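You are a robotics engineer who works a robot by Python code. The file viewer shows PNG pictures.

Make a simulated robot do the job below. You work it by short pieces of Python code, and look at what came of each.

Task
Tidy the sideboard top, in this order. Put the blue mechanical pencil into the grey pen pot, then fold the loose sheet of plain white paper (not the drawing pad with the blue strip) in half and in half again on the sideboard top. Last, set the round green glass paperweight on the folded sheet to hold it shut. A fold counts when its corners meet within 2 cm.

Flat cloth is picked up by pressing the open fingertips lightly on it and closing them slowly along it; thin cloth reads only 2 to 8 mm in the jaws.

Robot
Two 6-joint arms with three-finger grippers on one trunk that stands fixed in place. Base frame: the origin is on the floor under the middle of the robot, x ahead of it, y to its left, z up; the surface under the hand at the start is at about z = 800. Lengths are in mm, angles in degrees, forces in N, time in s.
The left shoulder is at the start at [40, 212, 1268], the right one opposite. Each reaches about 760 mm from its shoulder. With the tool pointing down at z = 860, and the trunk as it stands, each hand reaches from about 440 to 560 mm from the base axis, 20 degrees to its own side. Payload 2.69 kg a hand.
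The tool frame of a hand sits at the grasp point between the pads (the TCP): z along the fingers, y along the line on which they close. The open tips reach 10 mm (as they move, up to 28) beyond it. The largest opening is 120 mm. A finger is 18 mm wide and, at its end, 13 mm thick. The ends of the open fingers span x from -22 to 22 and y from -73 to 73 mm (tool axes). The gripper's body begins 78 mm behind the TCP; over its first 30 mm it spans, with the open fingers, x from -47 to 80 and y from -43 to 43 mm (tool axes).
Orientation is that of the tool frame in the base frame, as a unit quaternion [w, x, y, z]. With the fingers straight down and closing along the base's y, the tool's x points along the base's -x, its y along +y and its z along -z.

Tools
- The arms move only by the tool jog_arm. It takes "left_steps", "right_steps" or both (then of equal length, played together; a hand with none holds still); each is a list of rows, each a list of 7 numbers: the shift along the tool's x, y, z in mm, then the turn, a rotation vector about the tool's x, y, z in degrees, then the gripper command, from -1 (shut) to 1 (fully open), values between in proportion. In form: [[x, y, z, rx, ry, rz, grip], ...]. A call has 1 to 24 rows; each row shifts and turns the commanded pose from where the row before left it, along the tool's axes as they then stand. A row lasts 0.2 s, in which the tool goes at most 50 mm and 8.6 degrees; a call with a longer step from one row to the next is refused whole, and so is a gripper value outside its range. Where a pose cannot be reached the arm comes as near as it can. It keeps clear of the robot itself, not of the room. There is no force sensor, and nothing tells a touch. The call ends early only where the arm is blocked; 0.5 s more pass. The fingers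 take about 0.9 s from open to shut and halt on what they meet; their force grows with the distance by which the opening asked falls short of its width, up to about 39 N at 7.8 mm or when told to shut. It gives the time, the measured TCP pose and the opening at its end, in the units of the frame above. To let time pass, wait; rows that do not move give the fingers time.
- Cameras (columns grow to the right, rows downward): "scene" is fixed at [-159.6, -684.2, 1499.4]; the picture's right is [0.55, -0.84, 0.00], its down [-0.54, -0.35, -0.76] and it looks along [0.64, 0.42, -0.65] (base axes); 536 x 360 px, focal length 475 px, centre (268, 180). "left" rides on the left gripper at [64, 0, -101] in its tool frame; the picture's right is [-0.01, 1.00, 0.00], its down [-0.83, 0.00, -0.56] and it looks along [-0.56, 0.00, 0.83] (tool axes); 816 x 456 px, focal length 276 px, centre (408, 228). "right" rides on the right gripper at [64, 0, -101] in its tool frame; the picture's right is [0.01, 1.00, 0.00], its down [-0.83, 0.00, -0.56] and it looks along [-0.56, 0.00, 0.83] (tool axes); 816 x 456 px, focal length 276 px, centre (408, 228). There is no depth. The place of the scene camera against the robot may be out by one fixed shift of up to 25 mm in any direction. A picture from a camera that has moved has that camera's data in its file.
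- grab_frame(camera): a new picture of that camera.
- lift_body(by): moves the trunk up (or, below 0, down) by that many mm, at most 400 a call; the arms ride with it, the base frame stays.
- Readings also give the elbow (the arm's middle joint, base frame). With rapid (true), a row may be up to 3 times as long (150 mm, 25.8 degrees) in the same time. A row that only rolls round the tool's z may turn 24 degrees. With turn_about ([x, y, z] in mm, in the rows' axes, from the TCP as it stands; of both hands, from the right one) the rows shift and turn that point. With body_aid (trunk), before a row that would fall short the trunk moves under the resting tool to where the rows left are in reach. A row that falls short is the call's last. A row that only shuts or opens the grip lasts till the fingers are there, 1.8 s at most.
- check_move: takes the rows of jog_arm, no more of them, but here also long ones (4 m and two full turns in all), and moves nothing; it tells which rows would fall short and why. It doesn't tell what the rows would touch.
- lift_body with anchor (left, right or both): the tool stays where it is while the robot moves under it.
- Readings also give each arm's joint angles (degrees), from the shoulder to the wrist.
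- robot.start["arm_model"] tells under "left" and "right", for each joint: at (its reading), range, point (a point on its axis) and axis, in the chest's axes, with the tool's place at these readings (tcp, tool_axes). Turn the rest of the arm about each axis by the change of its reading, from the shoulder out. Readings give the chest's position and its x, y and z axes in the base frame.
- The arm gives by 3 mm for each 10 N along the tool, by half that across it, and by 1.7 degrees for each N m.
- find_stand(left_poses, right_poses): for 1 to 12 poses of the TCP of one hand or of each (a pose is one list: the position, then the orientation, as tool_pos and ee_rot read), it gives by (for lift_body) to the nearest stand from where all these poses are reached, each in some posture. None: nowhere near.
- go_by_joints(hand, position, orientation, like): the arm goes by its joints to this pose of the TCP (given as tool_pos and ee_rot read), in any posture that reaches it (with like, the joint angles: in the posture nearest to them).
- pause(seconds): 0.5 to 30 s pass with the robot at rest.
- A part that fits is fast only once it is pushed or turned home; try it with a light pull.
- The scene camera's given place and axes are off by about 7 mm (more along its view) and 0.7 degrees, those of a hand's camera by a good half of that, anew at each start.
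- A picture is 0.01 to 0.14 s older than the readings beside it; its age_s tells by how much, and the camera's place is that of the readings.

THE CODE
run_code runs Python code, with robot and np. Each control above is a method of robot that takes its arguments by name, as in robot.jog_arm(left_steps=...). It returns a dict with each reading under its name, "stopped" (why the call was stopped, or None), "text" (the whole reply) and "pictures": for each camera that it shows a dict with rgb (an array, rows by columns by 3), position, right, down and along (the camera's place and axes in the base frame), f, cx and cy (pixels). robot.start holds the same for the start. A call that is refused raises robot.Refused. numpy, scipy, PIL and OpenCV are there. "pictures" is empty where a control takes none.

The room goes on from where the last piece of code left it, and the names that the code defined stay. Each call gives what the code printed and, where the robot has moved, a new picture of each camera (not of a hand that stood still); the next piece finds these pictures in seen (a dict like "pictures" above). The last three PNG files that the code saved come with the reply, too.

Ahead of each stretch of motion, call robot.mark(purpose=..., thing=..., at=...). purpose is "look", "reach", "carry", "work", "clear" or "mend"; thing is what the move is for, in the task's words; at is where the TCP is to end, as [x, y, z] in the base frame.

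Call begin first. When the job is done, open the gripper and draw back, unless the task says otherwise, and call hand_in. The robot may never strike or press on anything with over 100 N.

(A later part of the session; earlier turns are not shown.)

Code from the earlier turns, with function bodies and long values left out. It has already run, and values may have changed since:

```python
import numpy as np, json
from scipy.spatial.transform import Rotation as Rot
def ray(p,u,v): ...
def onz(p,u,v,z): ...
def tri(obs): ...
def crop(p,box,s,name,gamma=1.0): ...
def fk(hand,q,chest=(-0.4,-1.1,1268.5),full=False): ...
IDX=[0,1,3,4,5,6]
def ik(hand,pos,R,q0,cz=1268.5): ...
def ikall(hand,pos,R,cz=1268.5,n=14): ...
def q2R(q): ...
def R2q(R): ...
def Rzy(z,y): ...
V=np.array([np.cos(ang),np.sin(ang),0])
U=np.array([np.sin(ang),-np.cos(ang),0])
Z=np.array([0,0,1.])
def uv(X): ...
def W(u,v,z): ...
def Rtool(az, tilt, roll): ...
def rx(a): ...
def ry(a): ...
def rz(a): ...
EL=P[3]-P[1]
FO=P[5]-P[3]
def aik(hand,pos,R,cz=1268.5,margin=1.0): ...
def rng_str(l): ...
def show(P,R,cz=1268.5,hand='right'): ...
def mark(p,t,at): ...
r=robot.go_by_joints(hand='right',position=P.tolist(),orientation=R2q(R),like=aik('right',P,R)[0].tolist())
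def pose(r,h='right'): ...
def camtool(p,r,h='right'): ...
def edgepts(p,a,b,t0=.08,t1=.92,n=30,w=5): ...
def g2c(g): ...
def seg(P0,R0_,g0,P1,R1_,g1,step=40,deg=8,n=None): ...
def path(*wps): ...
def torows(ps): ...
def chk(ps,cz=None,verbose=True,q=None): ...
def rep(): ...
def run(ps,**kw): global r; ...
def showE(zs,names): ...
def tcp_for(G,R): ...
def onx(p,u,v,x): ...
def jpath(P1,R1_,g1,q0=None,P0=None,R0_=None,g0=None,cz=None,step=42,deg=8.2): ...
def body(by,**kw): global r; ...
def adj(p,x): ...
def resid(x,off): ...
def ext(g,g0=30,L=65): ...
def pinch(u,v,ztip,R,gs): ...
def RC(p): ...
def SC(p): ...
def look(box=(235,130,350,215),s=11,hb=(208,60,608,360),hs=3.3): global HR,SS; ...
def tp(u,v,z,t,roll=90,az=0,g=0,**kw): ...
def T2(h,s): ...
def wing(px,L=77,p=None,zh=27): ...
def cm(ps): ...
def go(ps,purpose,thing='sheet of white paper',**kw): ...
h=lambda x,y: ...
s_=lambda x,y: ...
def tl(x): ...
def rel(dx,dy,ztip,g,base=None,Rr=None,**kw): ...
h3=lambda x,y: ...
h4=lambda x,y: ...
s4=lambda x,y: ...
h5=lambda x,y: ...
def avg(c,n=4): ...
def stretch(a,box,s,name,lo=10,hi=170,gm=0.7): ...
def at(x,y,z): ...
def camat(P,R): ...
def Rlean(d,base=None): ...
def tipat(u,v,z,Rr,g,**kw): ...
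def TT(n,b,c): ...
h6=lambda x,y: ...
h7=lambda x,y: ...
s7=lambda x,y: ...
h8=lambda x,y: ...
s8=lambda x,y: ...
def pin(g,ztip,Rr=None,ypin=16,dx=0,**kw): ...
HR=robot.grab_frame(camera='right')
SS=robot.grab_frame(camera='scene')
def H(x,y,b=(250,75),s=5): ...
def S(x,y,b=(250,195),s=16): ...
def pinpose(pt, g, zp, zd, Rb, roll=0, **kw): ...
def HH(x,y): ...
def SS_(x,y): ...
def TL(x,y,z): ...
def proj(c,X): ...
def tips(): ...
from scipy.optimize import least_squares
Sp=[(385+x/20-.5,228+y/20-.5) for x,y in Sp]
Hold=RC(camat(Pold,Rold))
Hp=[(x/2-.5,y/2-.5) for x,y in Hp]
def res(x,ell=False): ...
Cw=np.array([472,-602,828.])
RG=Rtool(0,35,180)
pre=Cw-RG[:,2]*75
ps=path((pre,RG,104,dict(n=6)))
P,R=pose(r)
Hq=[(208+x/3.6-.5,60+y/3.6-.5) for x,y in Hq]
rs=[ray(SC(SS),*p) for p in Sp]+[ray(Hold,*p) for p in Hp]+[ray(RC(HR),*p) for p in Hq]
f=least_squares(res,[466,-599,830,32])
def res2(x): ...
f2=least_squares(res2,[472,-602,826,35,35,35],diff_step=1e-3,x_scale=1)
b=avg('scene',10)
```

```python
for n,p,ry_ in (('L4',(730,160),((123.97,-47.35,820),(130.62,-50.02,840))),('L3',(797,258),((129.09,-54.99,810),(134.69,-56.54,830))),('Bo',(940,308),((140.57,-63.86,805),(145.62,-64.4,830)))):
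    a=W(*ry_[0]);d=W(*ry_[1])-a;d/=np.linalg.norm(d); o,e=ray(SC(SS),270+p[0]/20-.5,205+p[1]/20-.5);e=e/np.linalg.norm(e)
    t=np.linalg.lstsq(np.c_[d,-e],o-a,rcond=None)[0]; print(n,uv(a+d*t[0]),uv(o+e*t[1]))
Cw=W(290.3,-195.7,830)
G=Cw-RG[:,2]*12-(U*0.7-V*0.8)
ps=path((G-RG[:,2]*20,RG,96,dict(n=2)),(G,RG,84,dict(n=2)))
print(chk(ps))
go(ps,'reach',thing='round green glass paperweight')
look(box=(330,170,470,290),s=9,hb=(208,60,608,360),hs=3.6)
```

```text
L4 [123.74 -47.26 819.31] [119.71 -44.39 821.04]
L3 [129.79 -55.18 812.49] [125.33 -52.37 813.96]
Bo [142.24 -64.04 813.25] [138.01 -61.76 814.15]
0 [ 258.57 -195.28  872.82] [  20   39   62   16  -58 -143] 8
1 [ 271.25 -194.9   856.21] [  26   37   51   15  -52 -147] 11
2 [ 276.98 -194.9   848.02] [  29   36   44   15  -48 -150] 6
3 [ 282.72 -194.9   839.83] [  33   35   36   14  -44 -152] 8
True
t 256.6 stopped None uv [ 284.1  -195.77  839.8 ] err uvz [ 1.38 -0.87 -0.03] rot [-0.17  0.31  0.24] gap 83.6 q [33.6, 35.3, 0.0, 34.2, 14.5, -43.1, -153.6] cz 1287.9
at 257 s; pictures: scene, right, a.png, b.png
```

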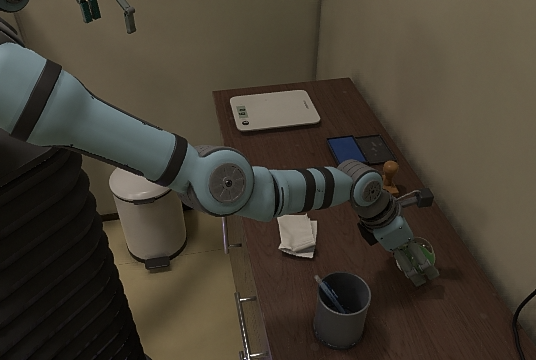

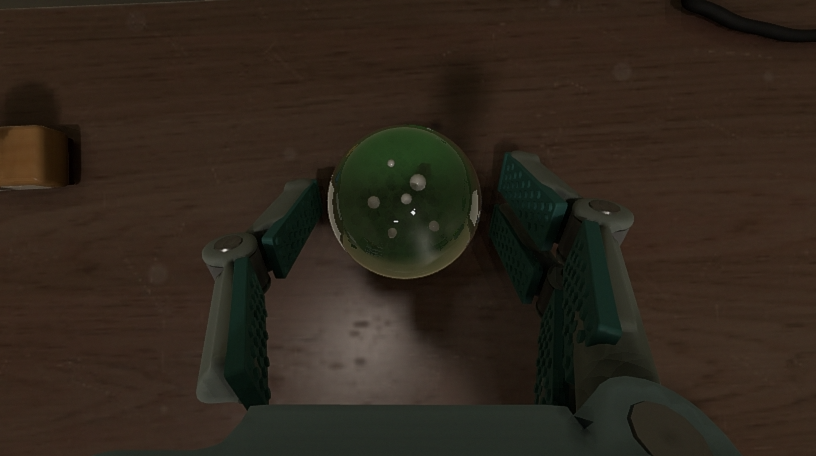

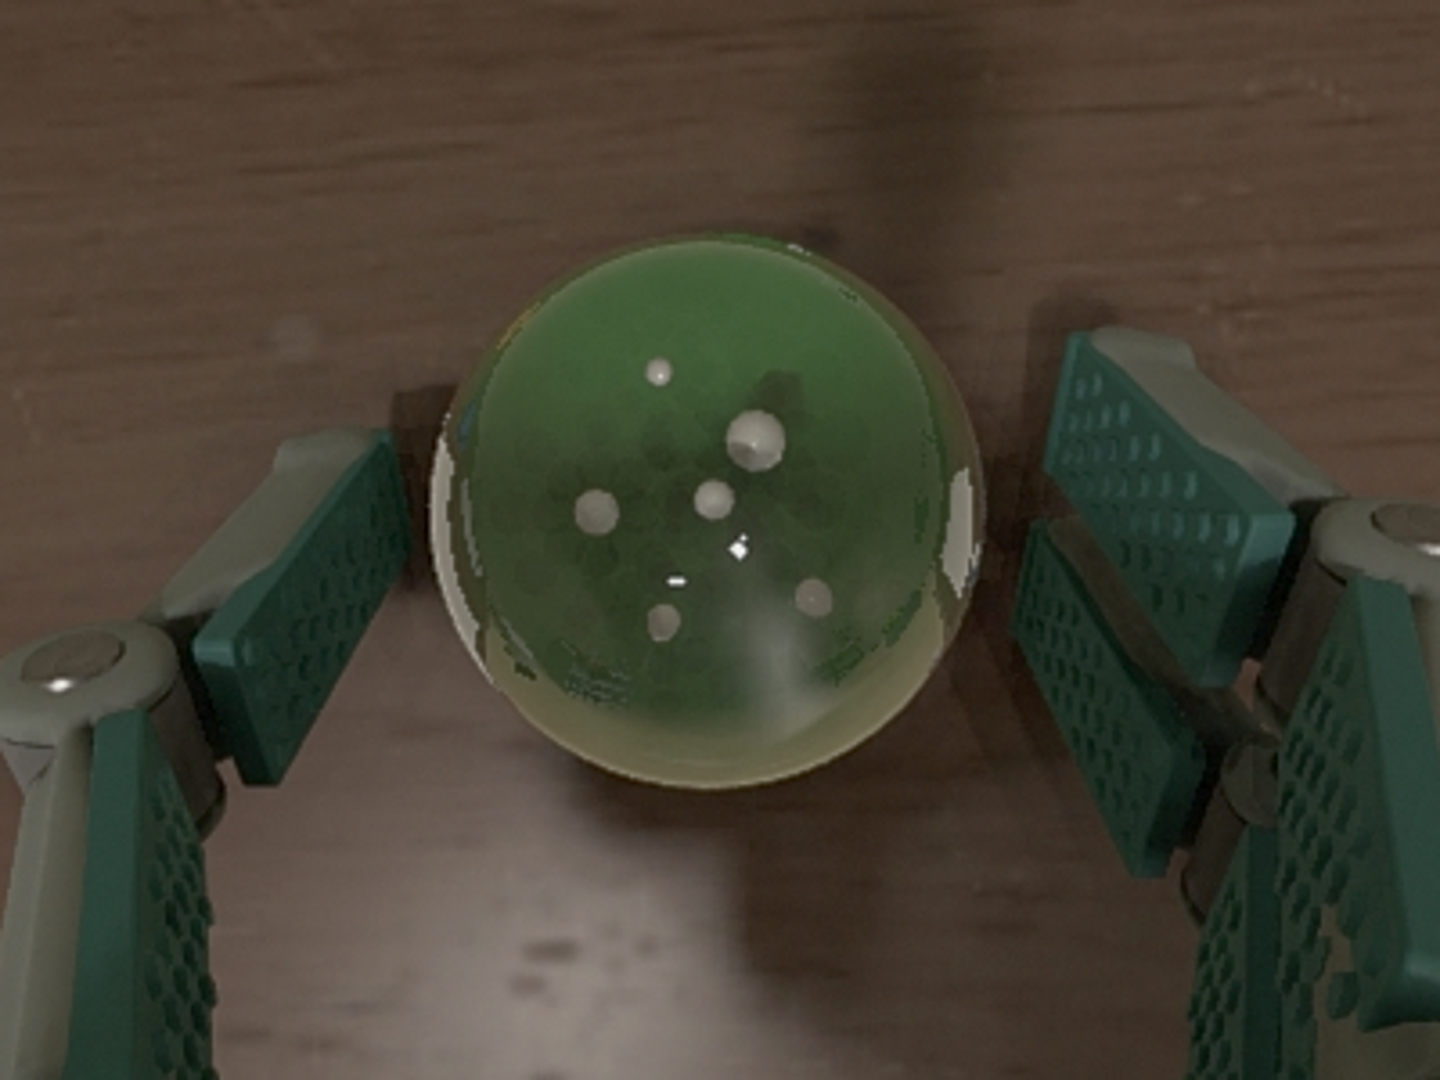

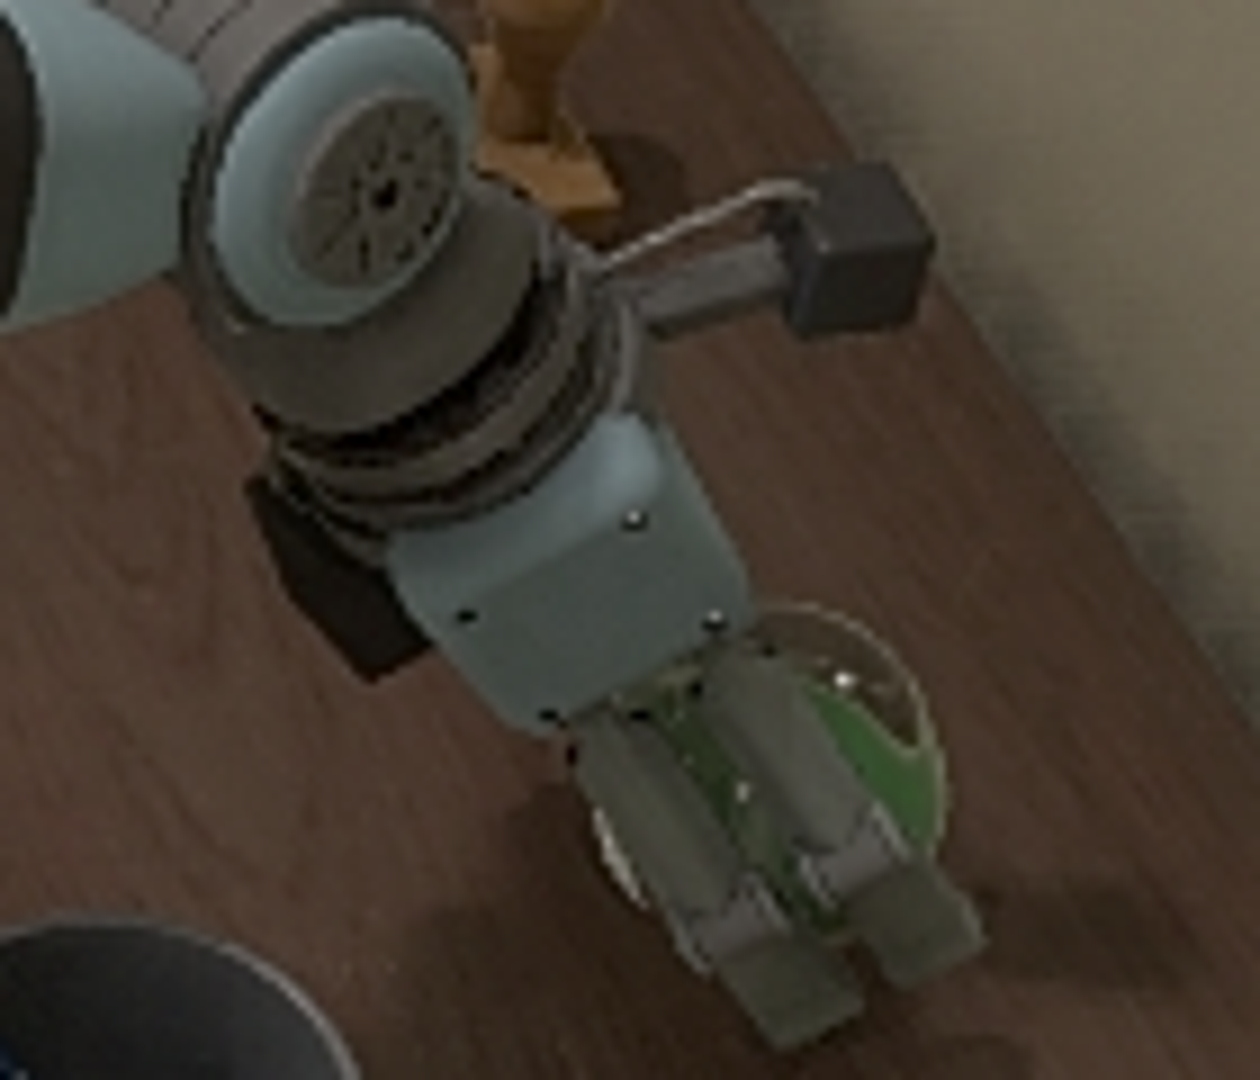

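```python
P,R=pose(r)
Hq2=[(706,234),(830,260),(935,350),(984,510),(950,645),(850,750),(706,790),(570,755),(470,655),(429,510),(470,370),(570,272)]
Hq2=[(208+x/3.6-.5,60+y/3.6-.5) for x,y in Hq2]
rs=rs[-12:]+[ray(RC(HR),*p) for p in Hq2]
f=least_squares(res,[466,-599,830,32]);print(uv(f.x[:3]),f.x,np.round(f.fun,1),R.T@(f.x[:3]-P))
mark('reach','round green glass paperweight',G)
run([(G,RG,70),(G,RG,56)]); print(r['right_finger_gap'])
look(box=(330,170,470,290),s=9,hb=(208,60,608,360),hs=3.6)
```

```text
[ 292.09 -195.87  829.04] [ 473.97 -604.51  829.04   34.39] [ 0.1  0.1  0.3  0.3  0.4 -0.1  0.  -0.3 -0.3  0.1 -0.3 -0.4 -0.1  0.1 -0.1 -0.4 -0.4 -0.2 -0.   0.3  0.3  0.4  0.1 -0.1] [ 0.45  0.11 13.39]
t 257.7 stopped None uv [ 284.49 -195.18  841.  ] err uvz [ 1.77 -0.28  1.17] rot [-0.17  0.31  0.24] gap 69.8 q [33.7, 35.4, 0.0, 34.1, 14.5, -43.1, -153.7] cz 1287.9
69.8
at 258 s; pictures: scene, right, a.png, b.png
```

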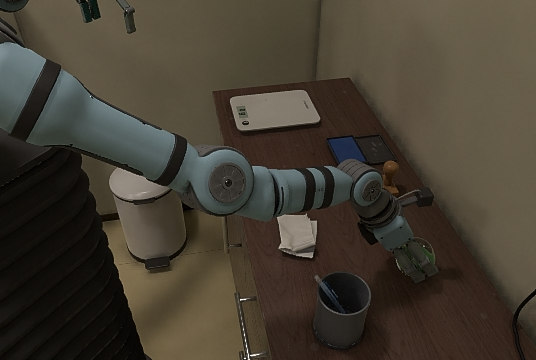

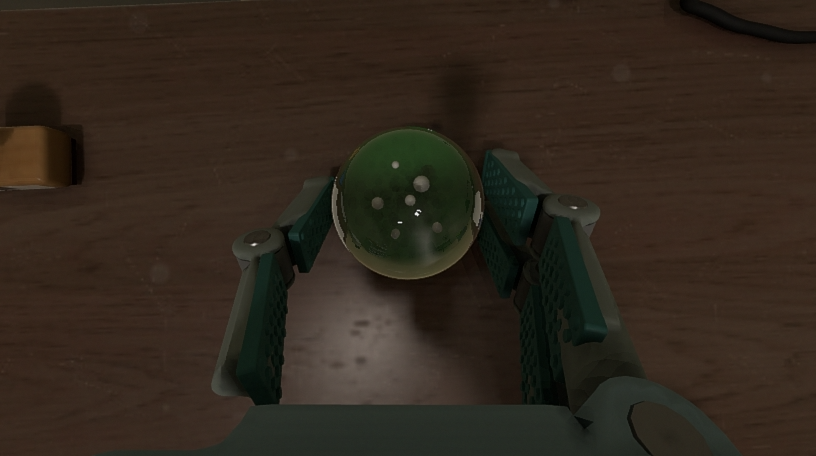

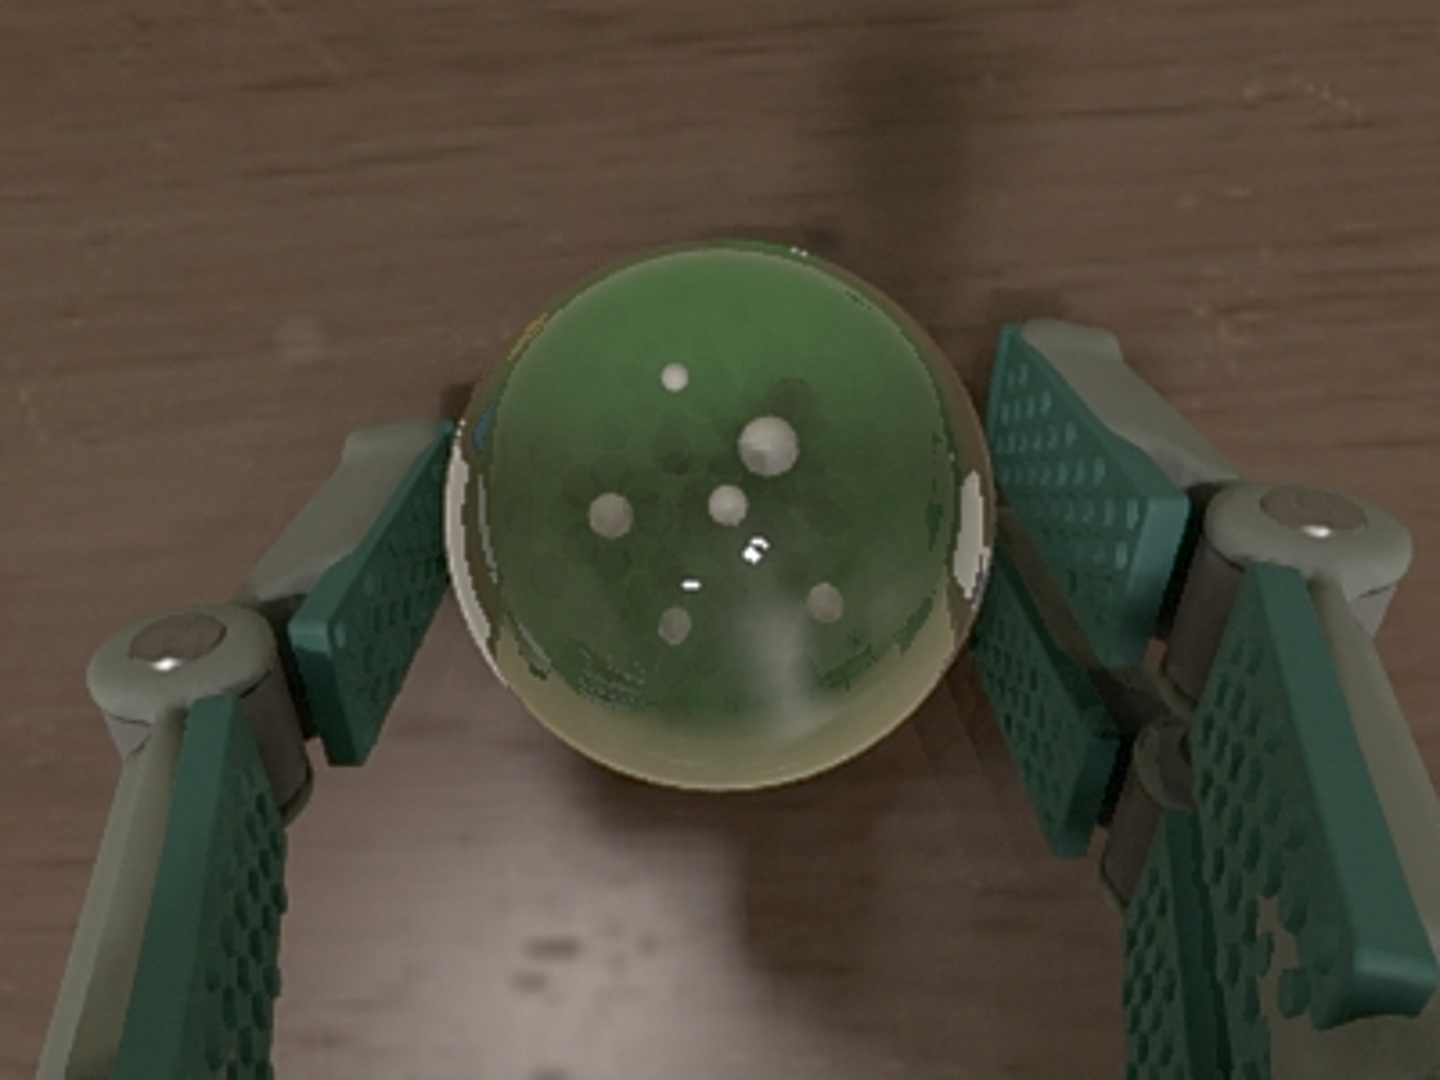

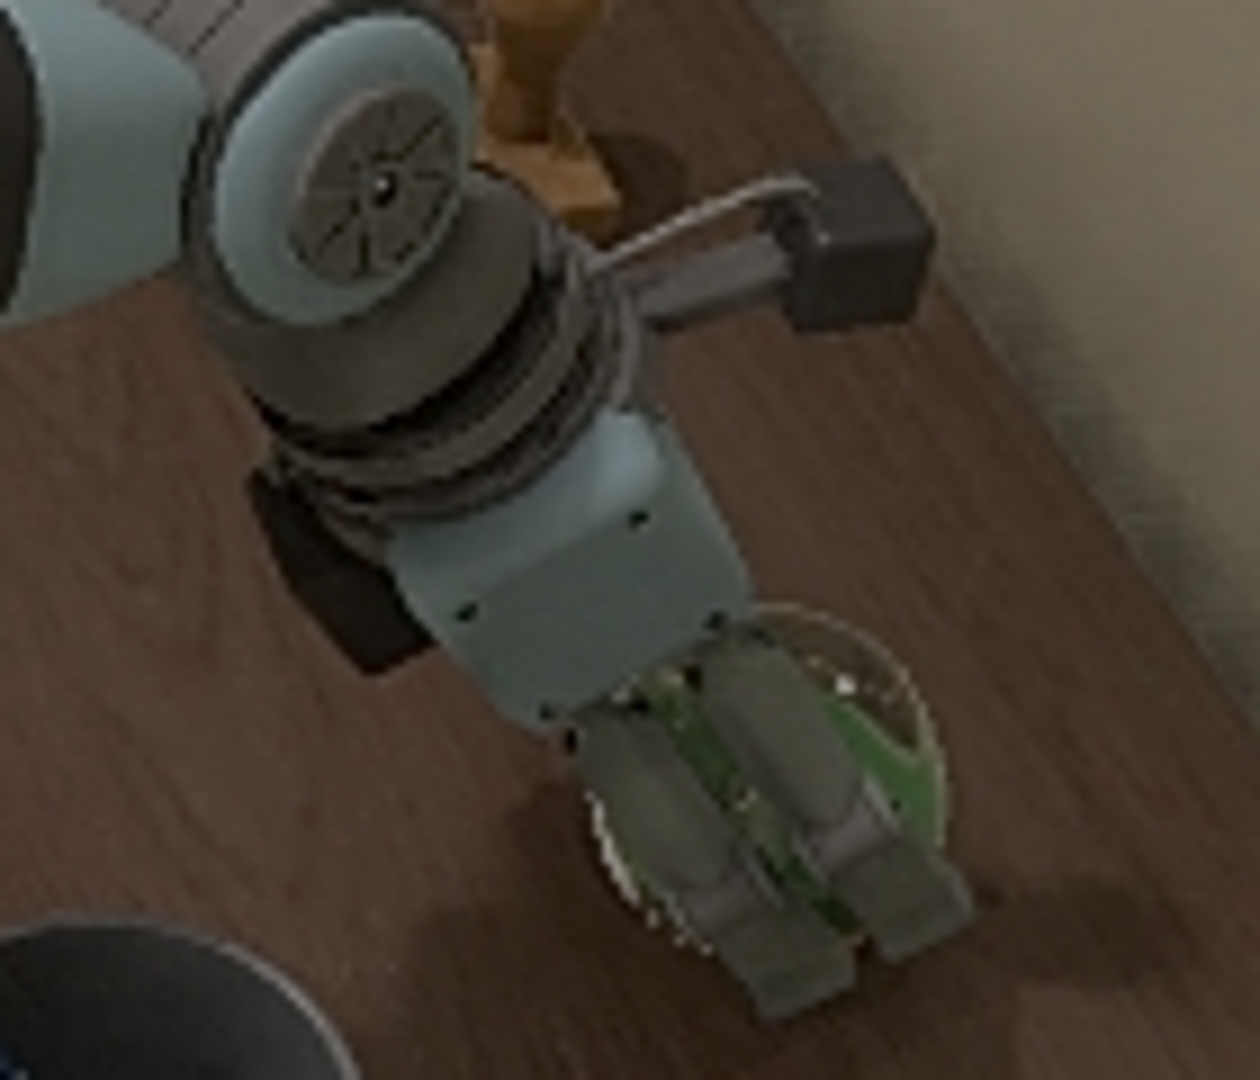

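```python
PW='round green glass paperweight'
off=G-W(292,-195.9,829)   # commanded TCP relative to the ball's centre
T=W(96,-108.5,829)+off
ps=path((G+Z*25-U*8,RG,56,dict(n=2)),(G+Z*52-U*60+V*25,RG,56,dict(n=2)),(T+Z*55+U*25-V*5,RG,56,dict(n=4)),(T+Z*36,RG,56,dict(n=2)))
print(chk(ps))
go(ps,'carry',thing=PW)
look(box=(250,185,335,265),s=15,hb=(258,90,558,330),hs=5)
```

```text
0 [ 278.72 -194.9   852.33] [  29   36   45   15  -49 -150] 11
1 [ 274.72 -194.9   864.83] [  26   38   51   16  -53 -148] 7
2 [ 248.72 -182.4   878.33] [  19   38   66   15  -62 -141] 15
3 [ 222.72 -169.9   891.83] [  15   38   78   13  -69 -136] 12
4 [ 194.97 -155.55  892.58] [  12   36   86   10  -74 -133] 8
5 [ 167.22 -141.2   893.33] [   9   33   92    7  -78 -131] 7
6 [ 139.47 -126.85  894.08] [   8   29   98    2  -82 -130] 6
7 [ 111.72 -112.5   894.83] [   6   24  103   -2  -86 -130] 5
8 [  99.22 -110.    885.33] [   4   22  104   -5  -85 -130] 2
9 [  86.72 -107.5   875.83] [   3   19  105   -7  -84 -130] 2
True
t 260.2 stopped None uv [  86.53 -107.77  877.9 ] err uvz [-0.18 -0.27  2.07] rot [-0.29  0.38  0.09] gap 69.8 q [3.0, 19.7, 0.0, 105.0, -6.7, -85.2, -130.0] cz 1287.9
at 260 s; pictures: scene, right, a.png, b.png
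```

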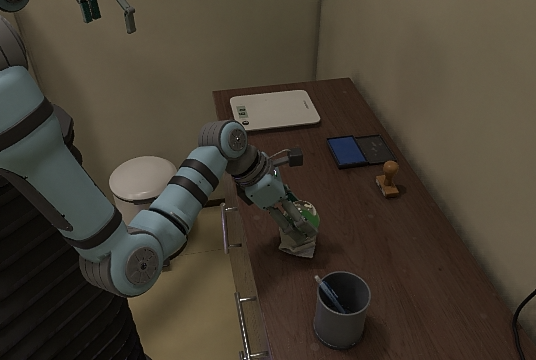

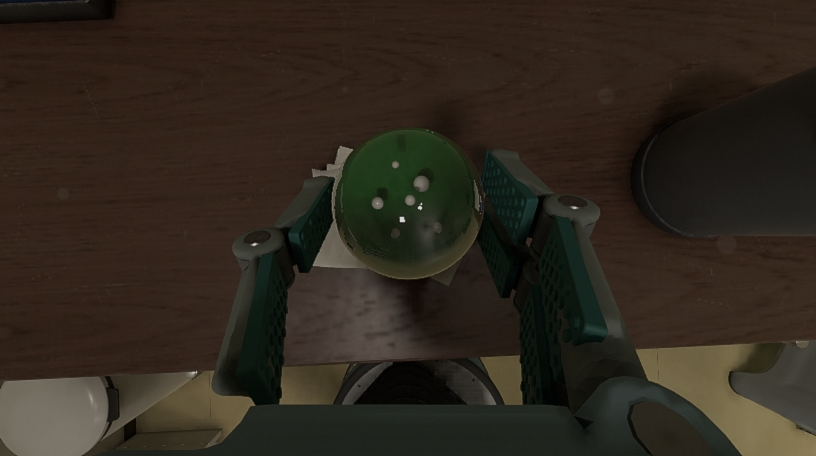

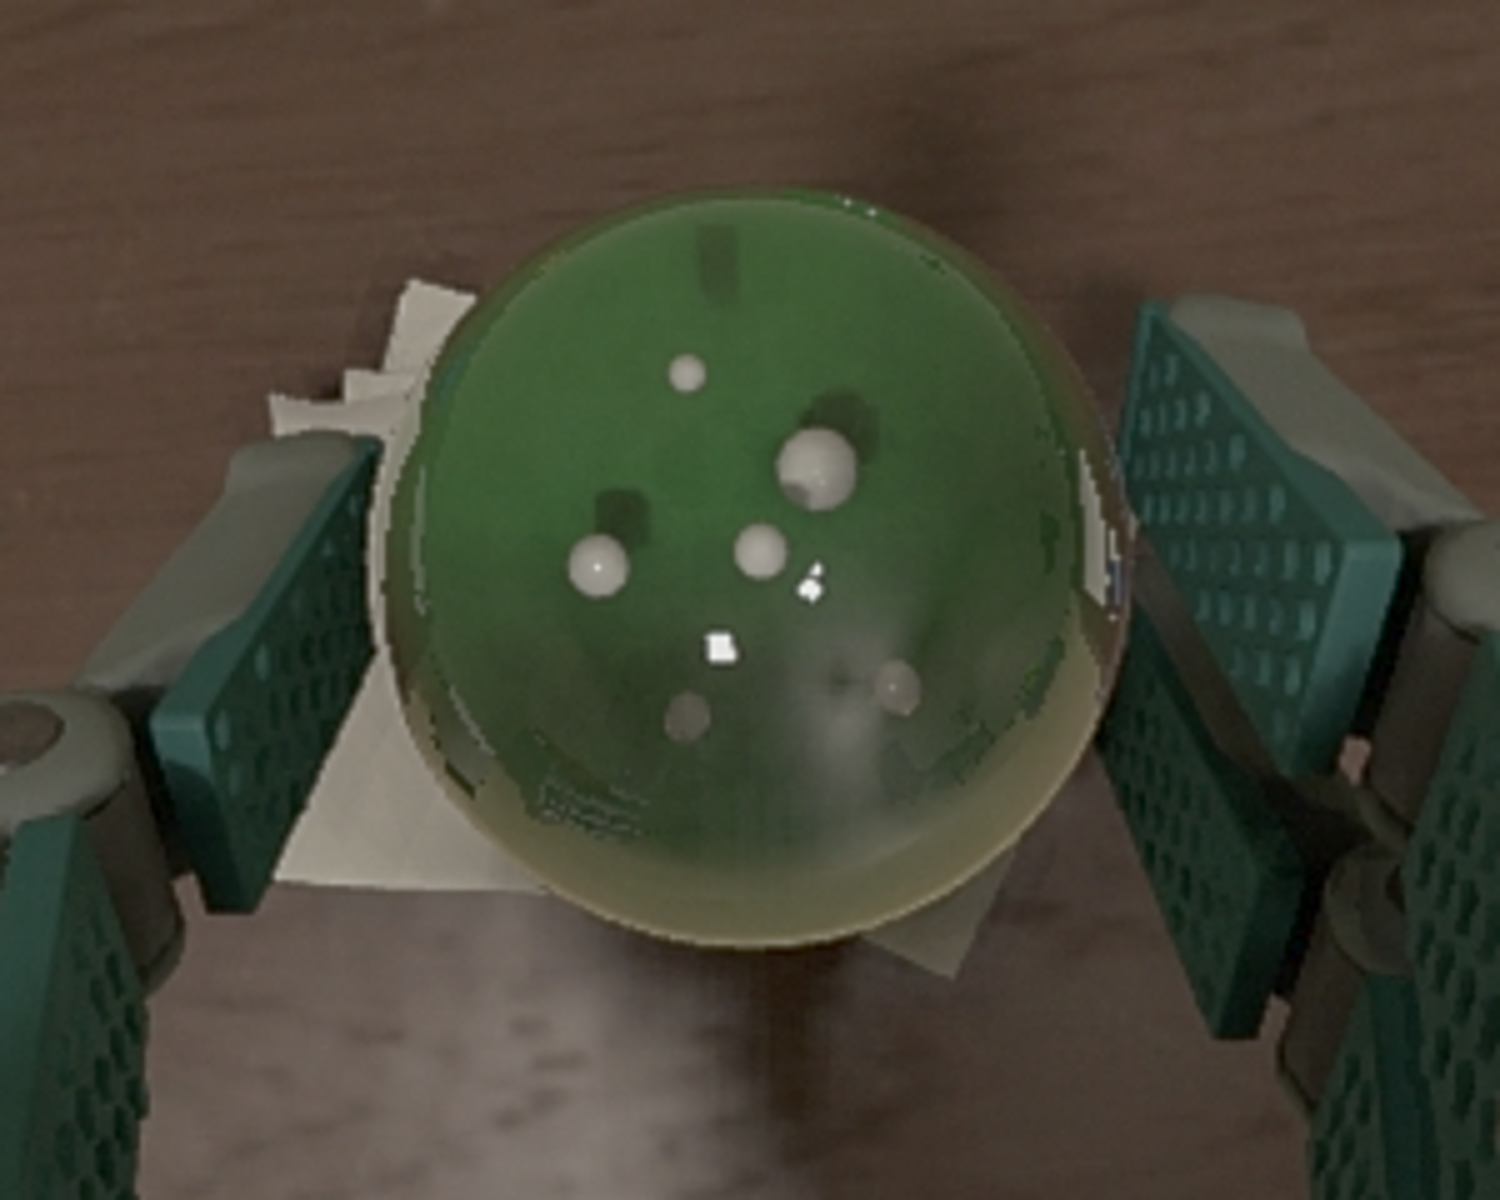

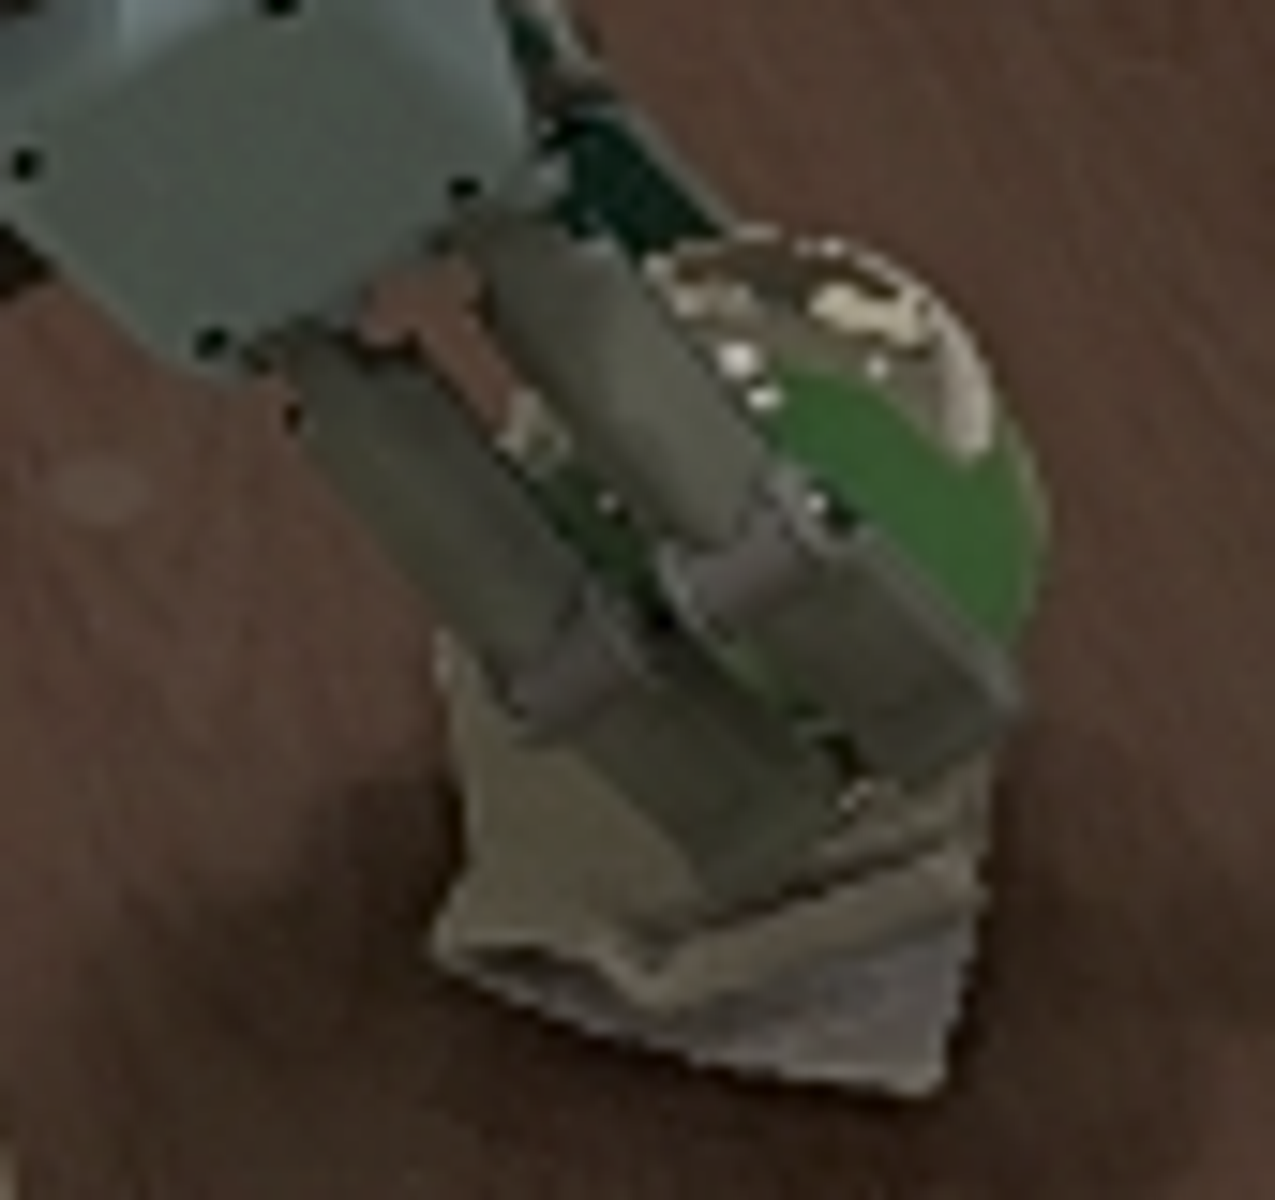

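```python
T2_=T+U*1.5-V*2
ps=path((T+Z*14+U*0.5,RG,56,dict(n=2)),(T2_+Z*5.5,RG,56,dict(n=2)),(T2_+Z*1.5,RG,56,dict(n=2)))
go(ps,'carry',thing=PW)
look(box=(250,185,335,265),s=15,hb=(258,90,558,330),hs=5)
```

```text
t 261.7 stopped None uv [  89.37 -110.6   843.3 ] err uvz [ 1.15 -1.1   1.97] rot [-0.17  0.31  0.24] gap 69.8 q [2.0, 18.4, 0.0, 97.8, -8.3, -77.1, -128.9] cz 1287.9
at 262 s; pictures: scene, right, a.png, b.png
```

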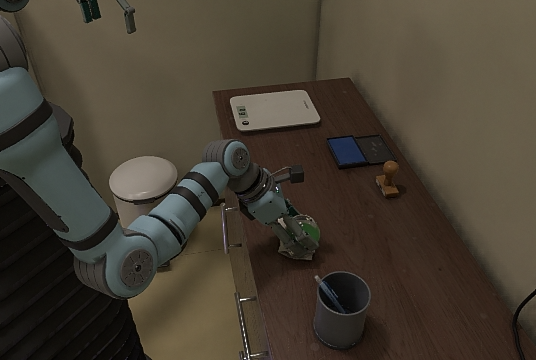

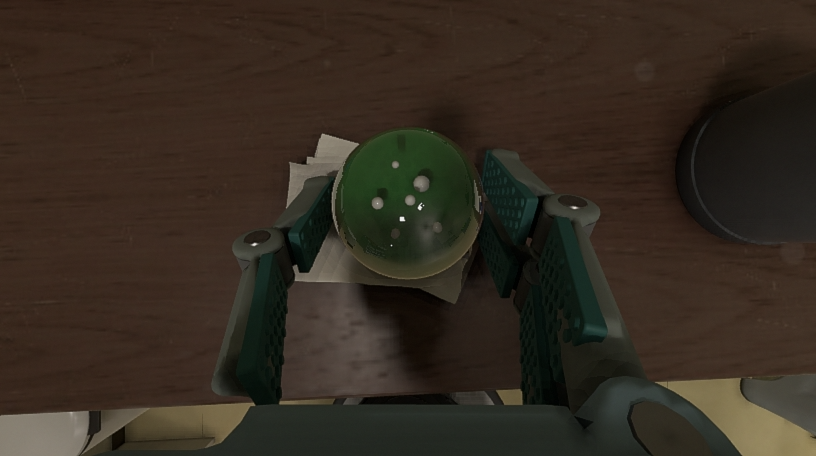

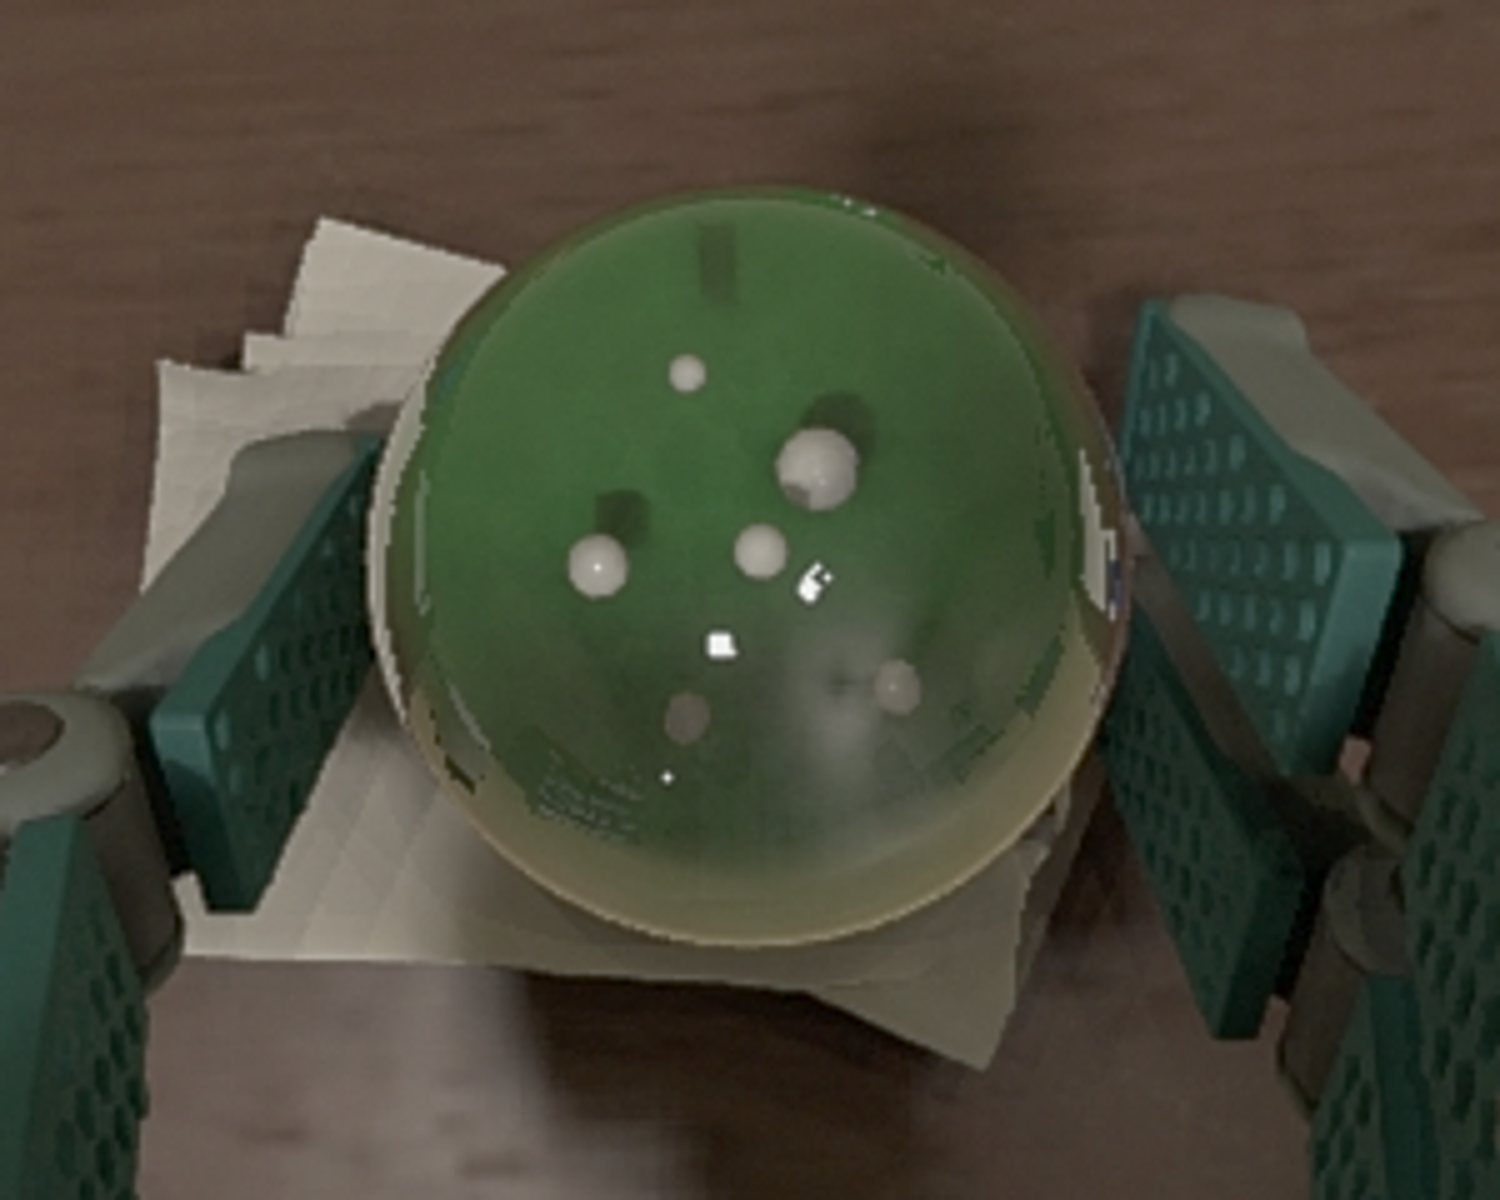

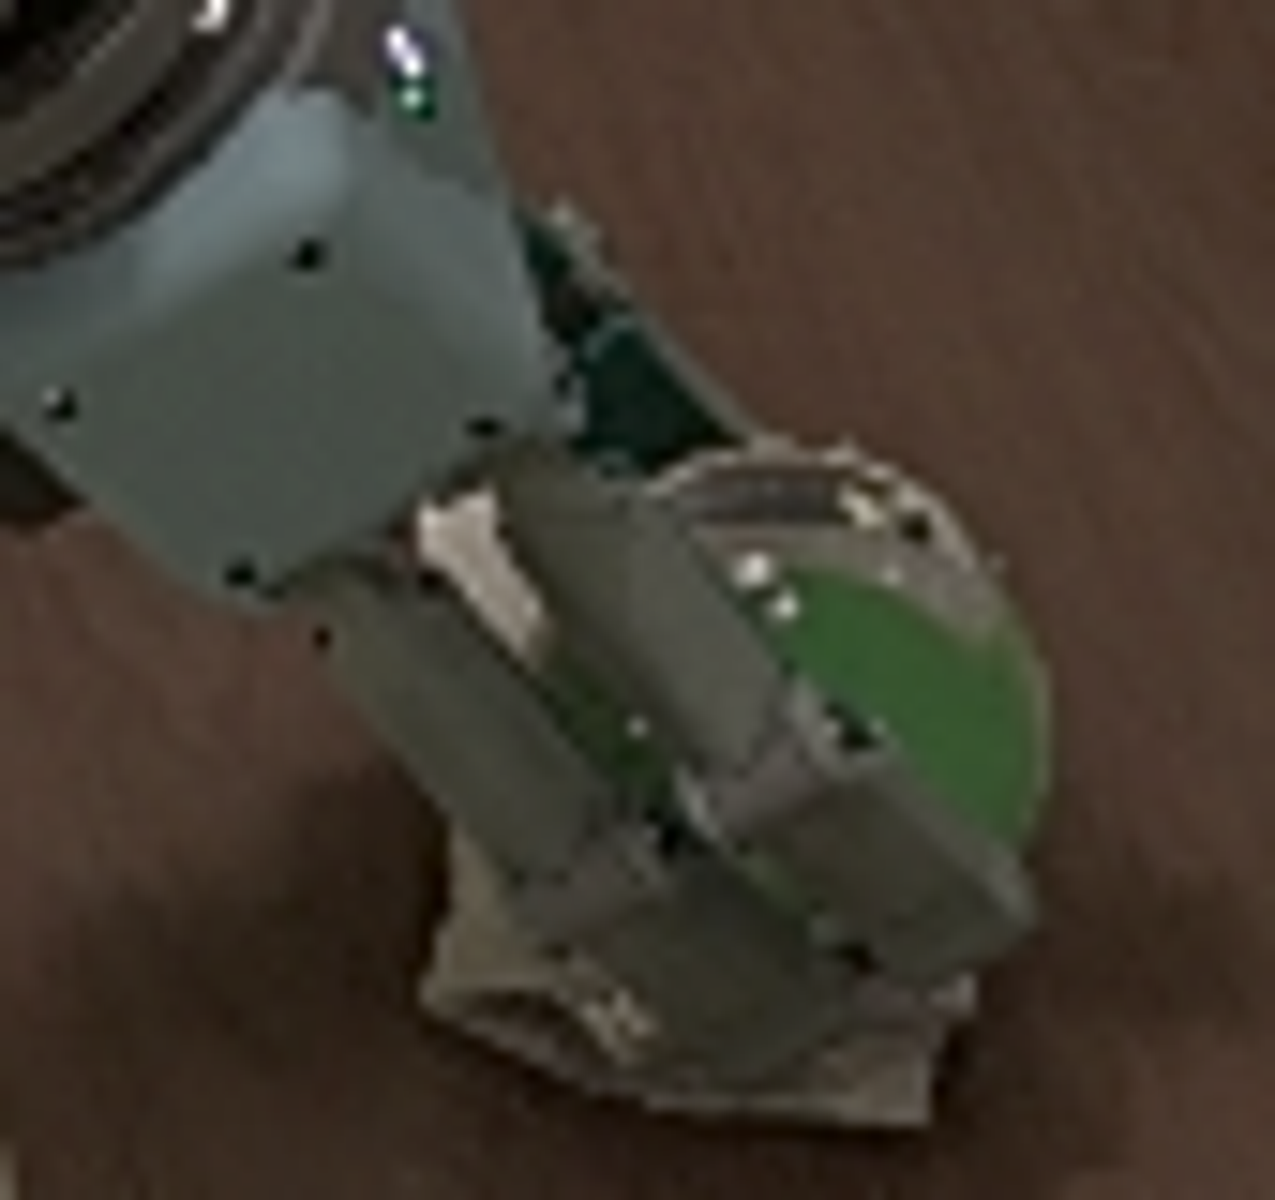

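```python
P,R=pose(r); hb=(258,90)
for z in (802,806,810,815,820):
    print(z,*[(n,np.round(uv(onz(RC(HR),*HH(*p),z))[:2],1)) for n,p in dict(Bo=(322,218),Be=(505,267),L3=(245,335),L4=(160,360),L4e=(400,366),Fc=(985,1070)).items()])
a=avg('right',6); stretch(a,(280,120,380,200),14,'a.png',lo=20,hi=170,gm=0.9)
```

```text
802 ('Bo', array([140.6, -62.8])) ('Be', array([134.9, -84. ])) ('L3', array([127., -54.])) ('L4', array([124.1, -44.3])) ('L4e', array([123.4, -71.9])) ('Fc', array([  42.4, -139.1]))
806 ('Bo', array([139.1, -64.1])) ('Be', array([133.6, -84.7])) ('L3', array([125.9, -55.5])) ('L4', array([123.1, -46. ])) ('L4e', array([122.4, -72.9])) ('Fc', array([  43.4, -138.4]))
810 ('Bo', array([137.7, -65.3])) ('Be', array([132.3, -85.4])) ('L3', array([124.8, -56.9])) ('L4', array([122. , -47.7])) ('L4e', array([121.4, -73.9])) ('Fc', array([  44.5, -137.8]))
815 ('Bo', array([135.9, -66.8])) ('Be', array([130.6, -86.3])) ('L3', array([123.4, -58.8])) ('L4', array([120.7, -49.8])) ('L4e', array([120.1, -75.2])) ('Fc', array([  45.7, -136.9]))
820 ('Bo', array([134. , -68.4])) ('Be', array([129. , -87.1])) ('L3', array([122. , -60.6])) ('L4', array([119.4, -51.9])) ('L4e', array([118.8, -76.4])) ('Fc', array([  47., -136.]))
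at 262 s; pictures: a.png
```

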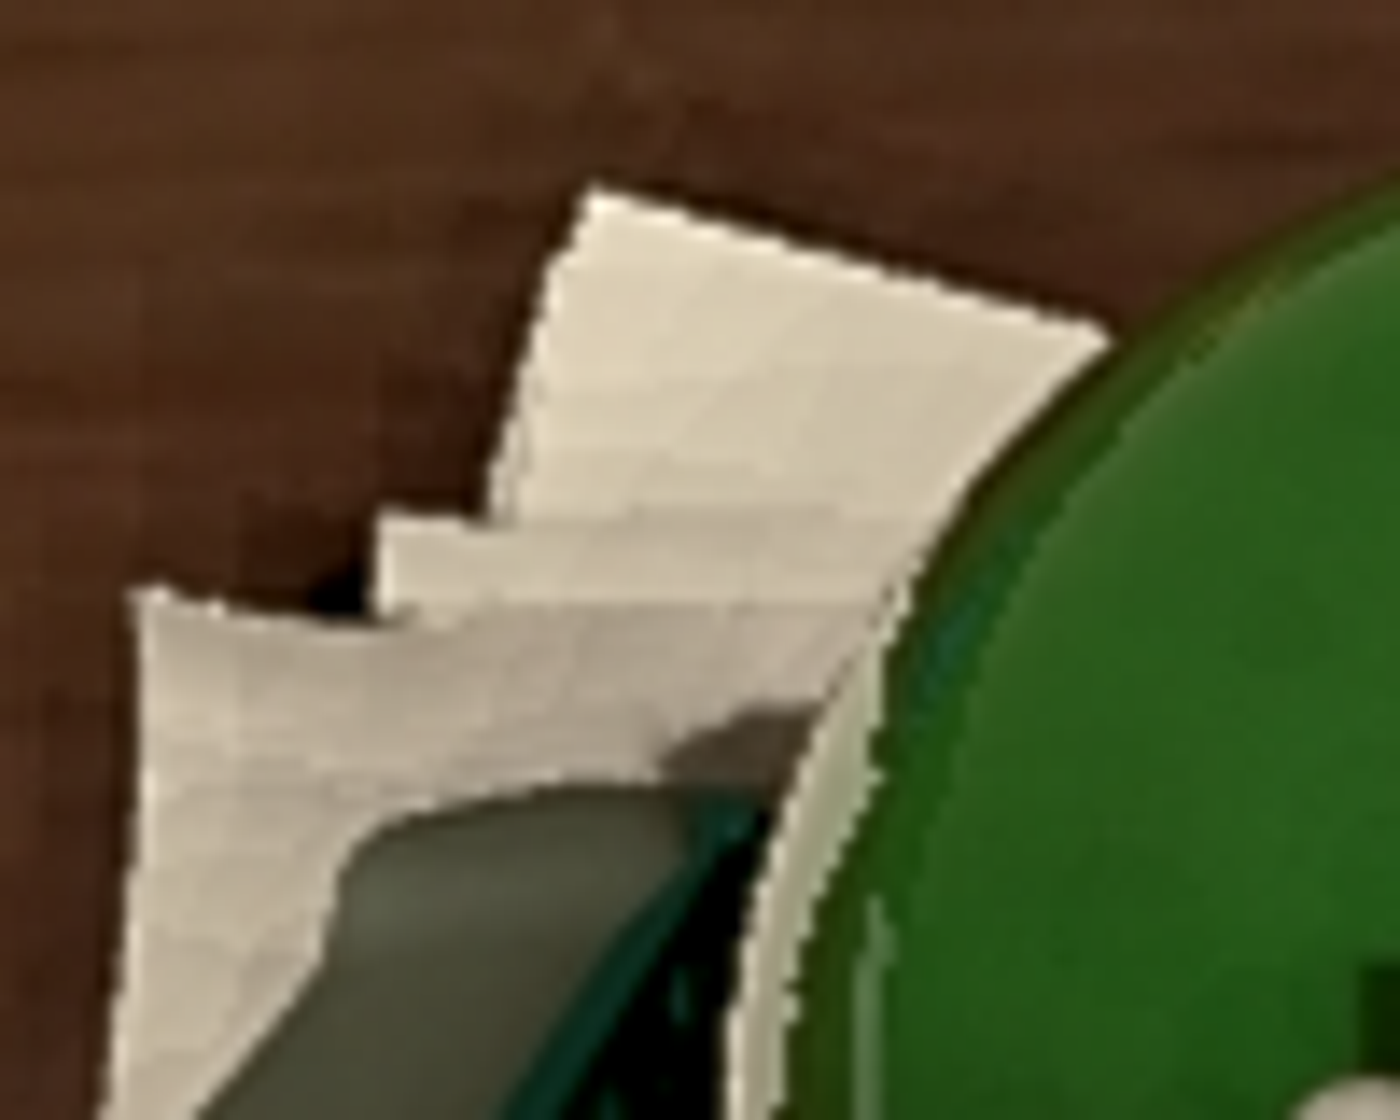

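```python
Cb=T2_-off   # ball centre (commanded), at table height
def ballpose(du,dv,dz,daz,g=56,**kw):
    Rz=Rot.from_rotvec(Z*np.radians(daz)).as_matrix()
    return (Cb+U*du+V*dv+Z*dz+Rz@off,Rz@RG,g,kw)
ps=path(ballpose(0,0,-1.8,0,n=1),ballpose(4.2,-5.6,-1.8,-6,n=4))
go(ps,'work')
look(box=(250,185,335,265),s=15,hb=(258,90,558,330),hs=5)
```

```text
t 263.1 stopped None uv [  94.52 -114.29  841.5 ] err uvz [ 1.95 -0.16  3.47] rot [ 0.11 -0.42  0.38] gap 69.8 q [3.7, 17.1, 0.0, 95.5, -11.7, -78.4, -123.9] cz 1287.9
at 263 s; pictures: scene, right, a.png, b.png
```

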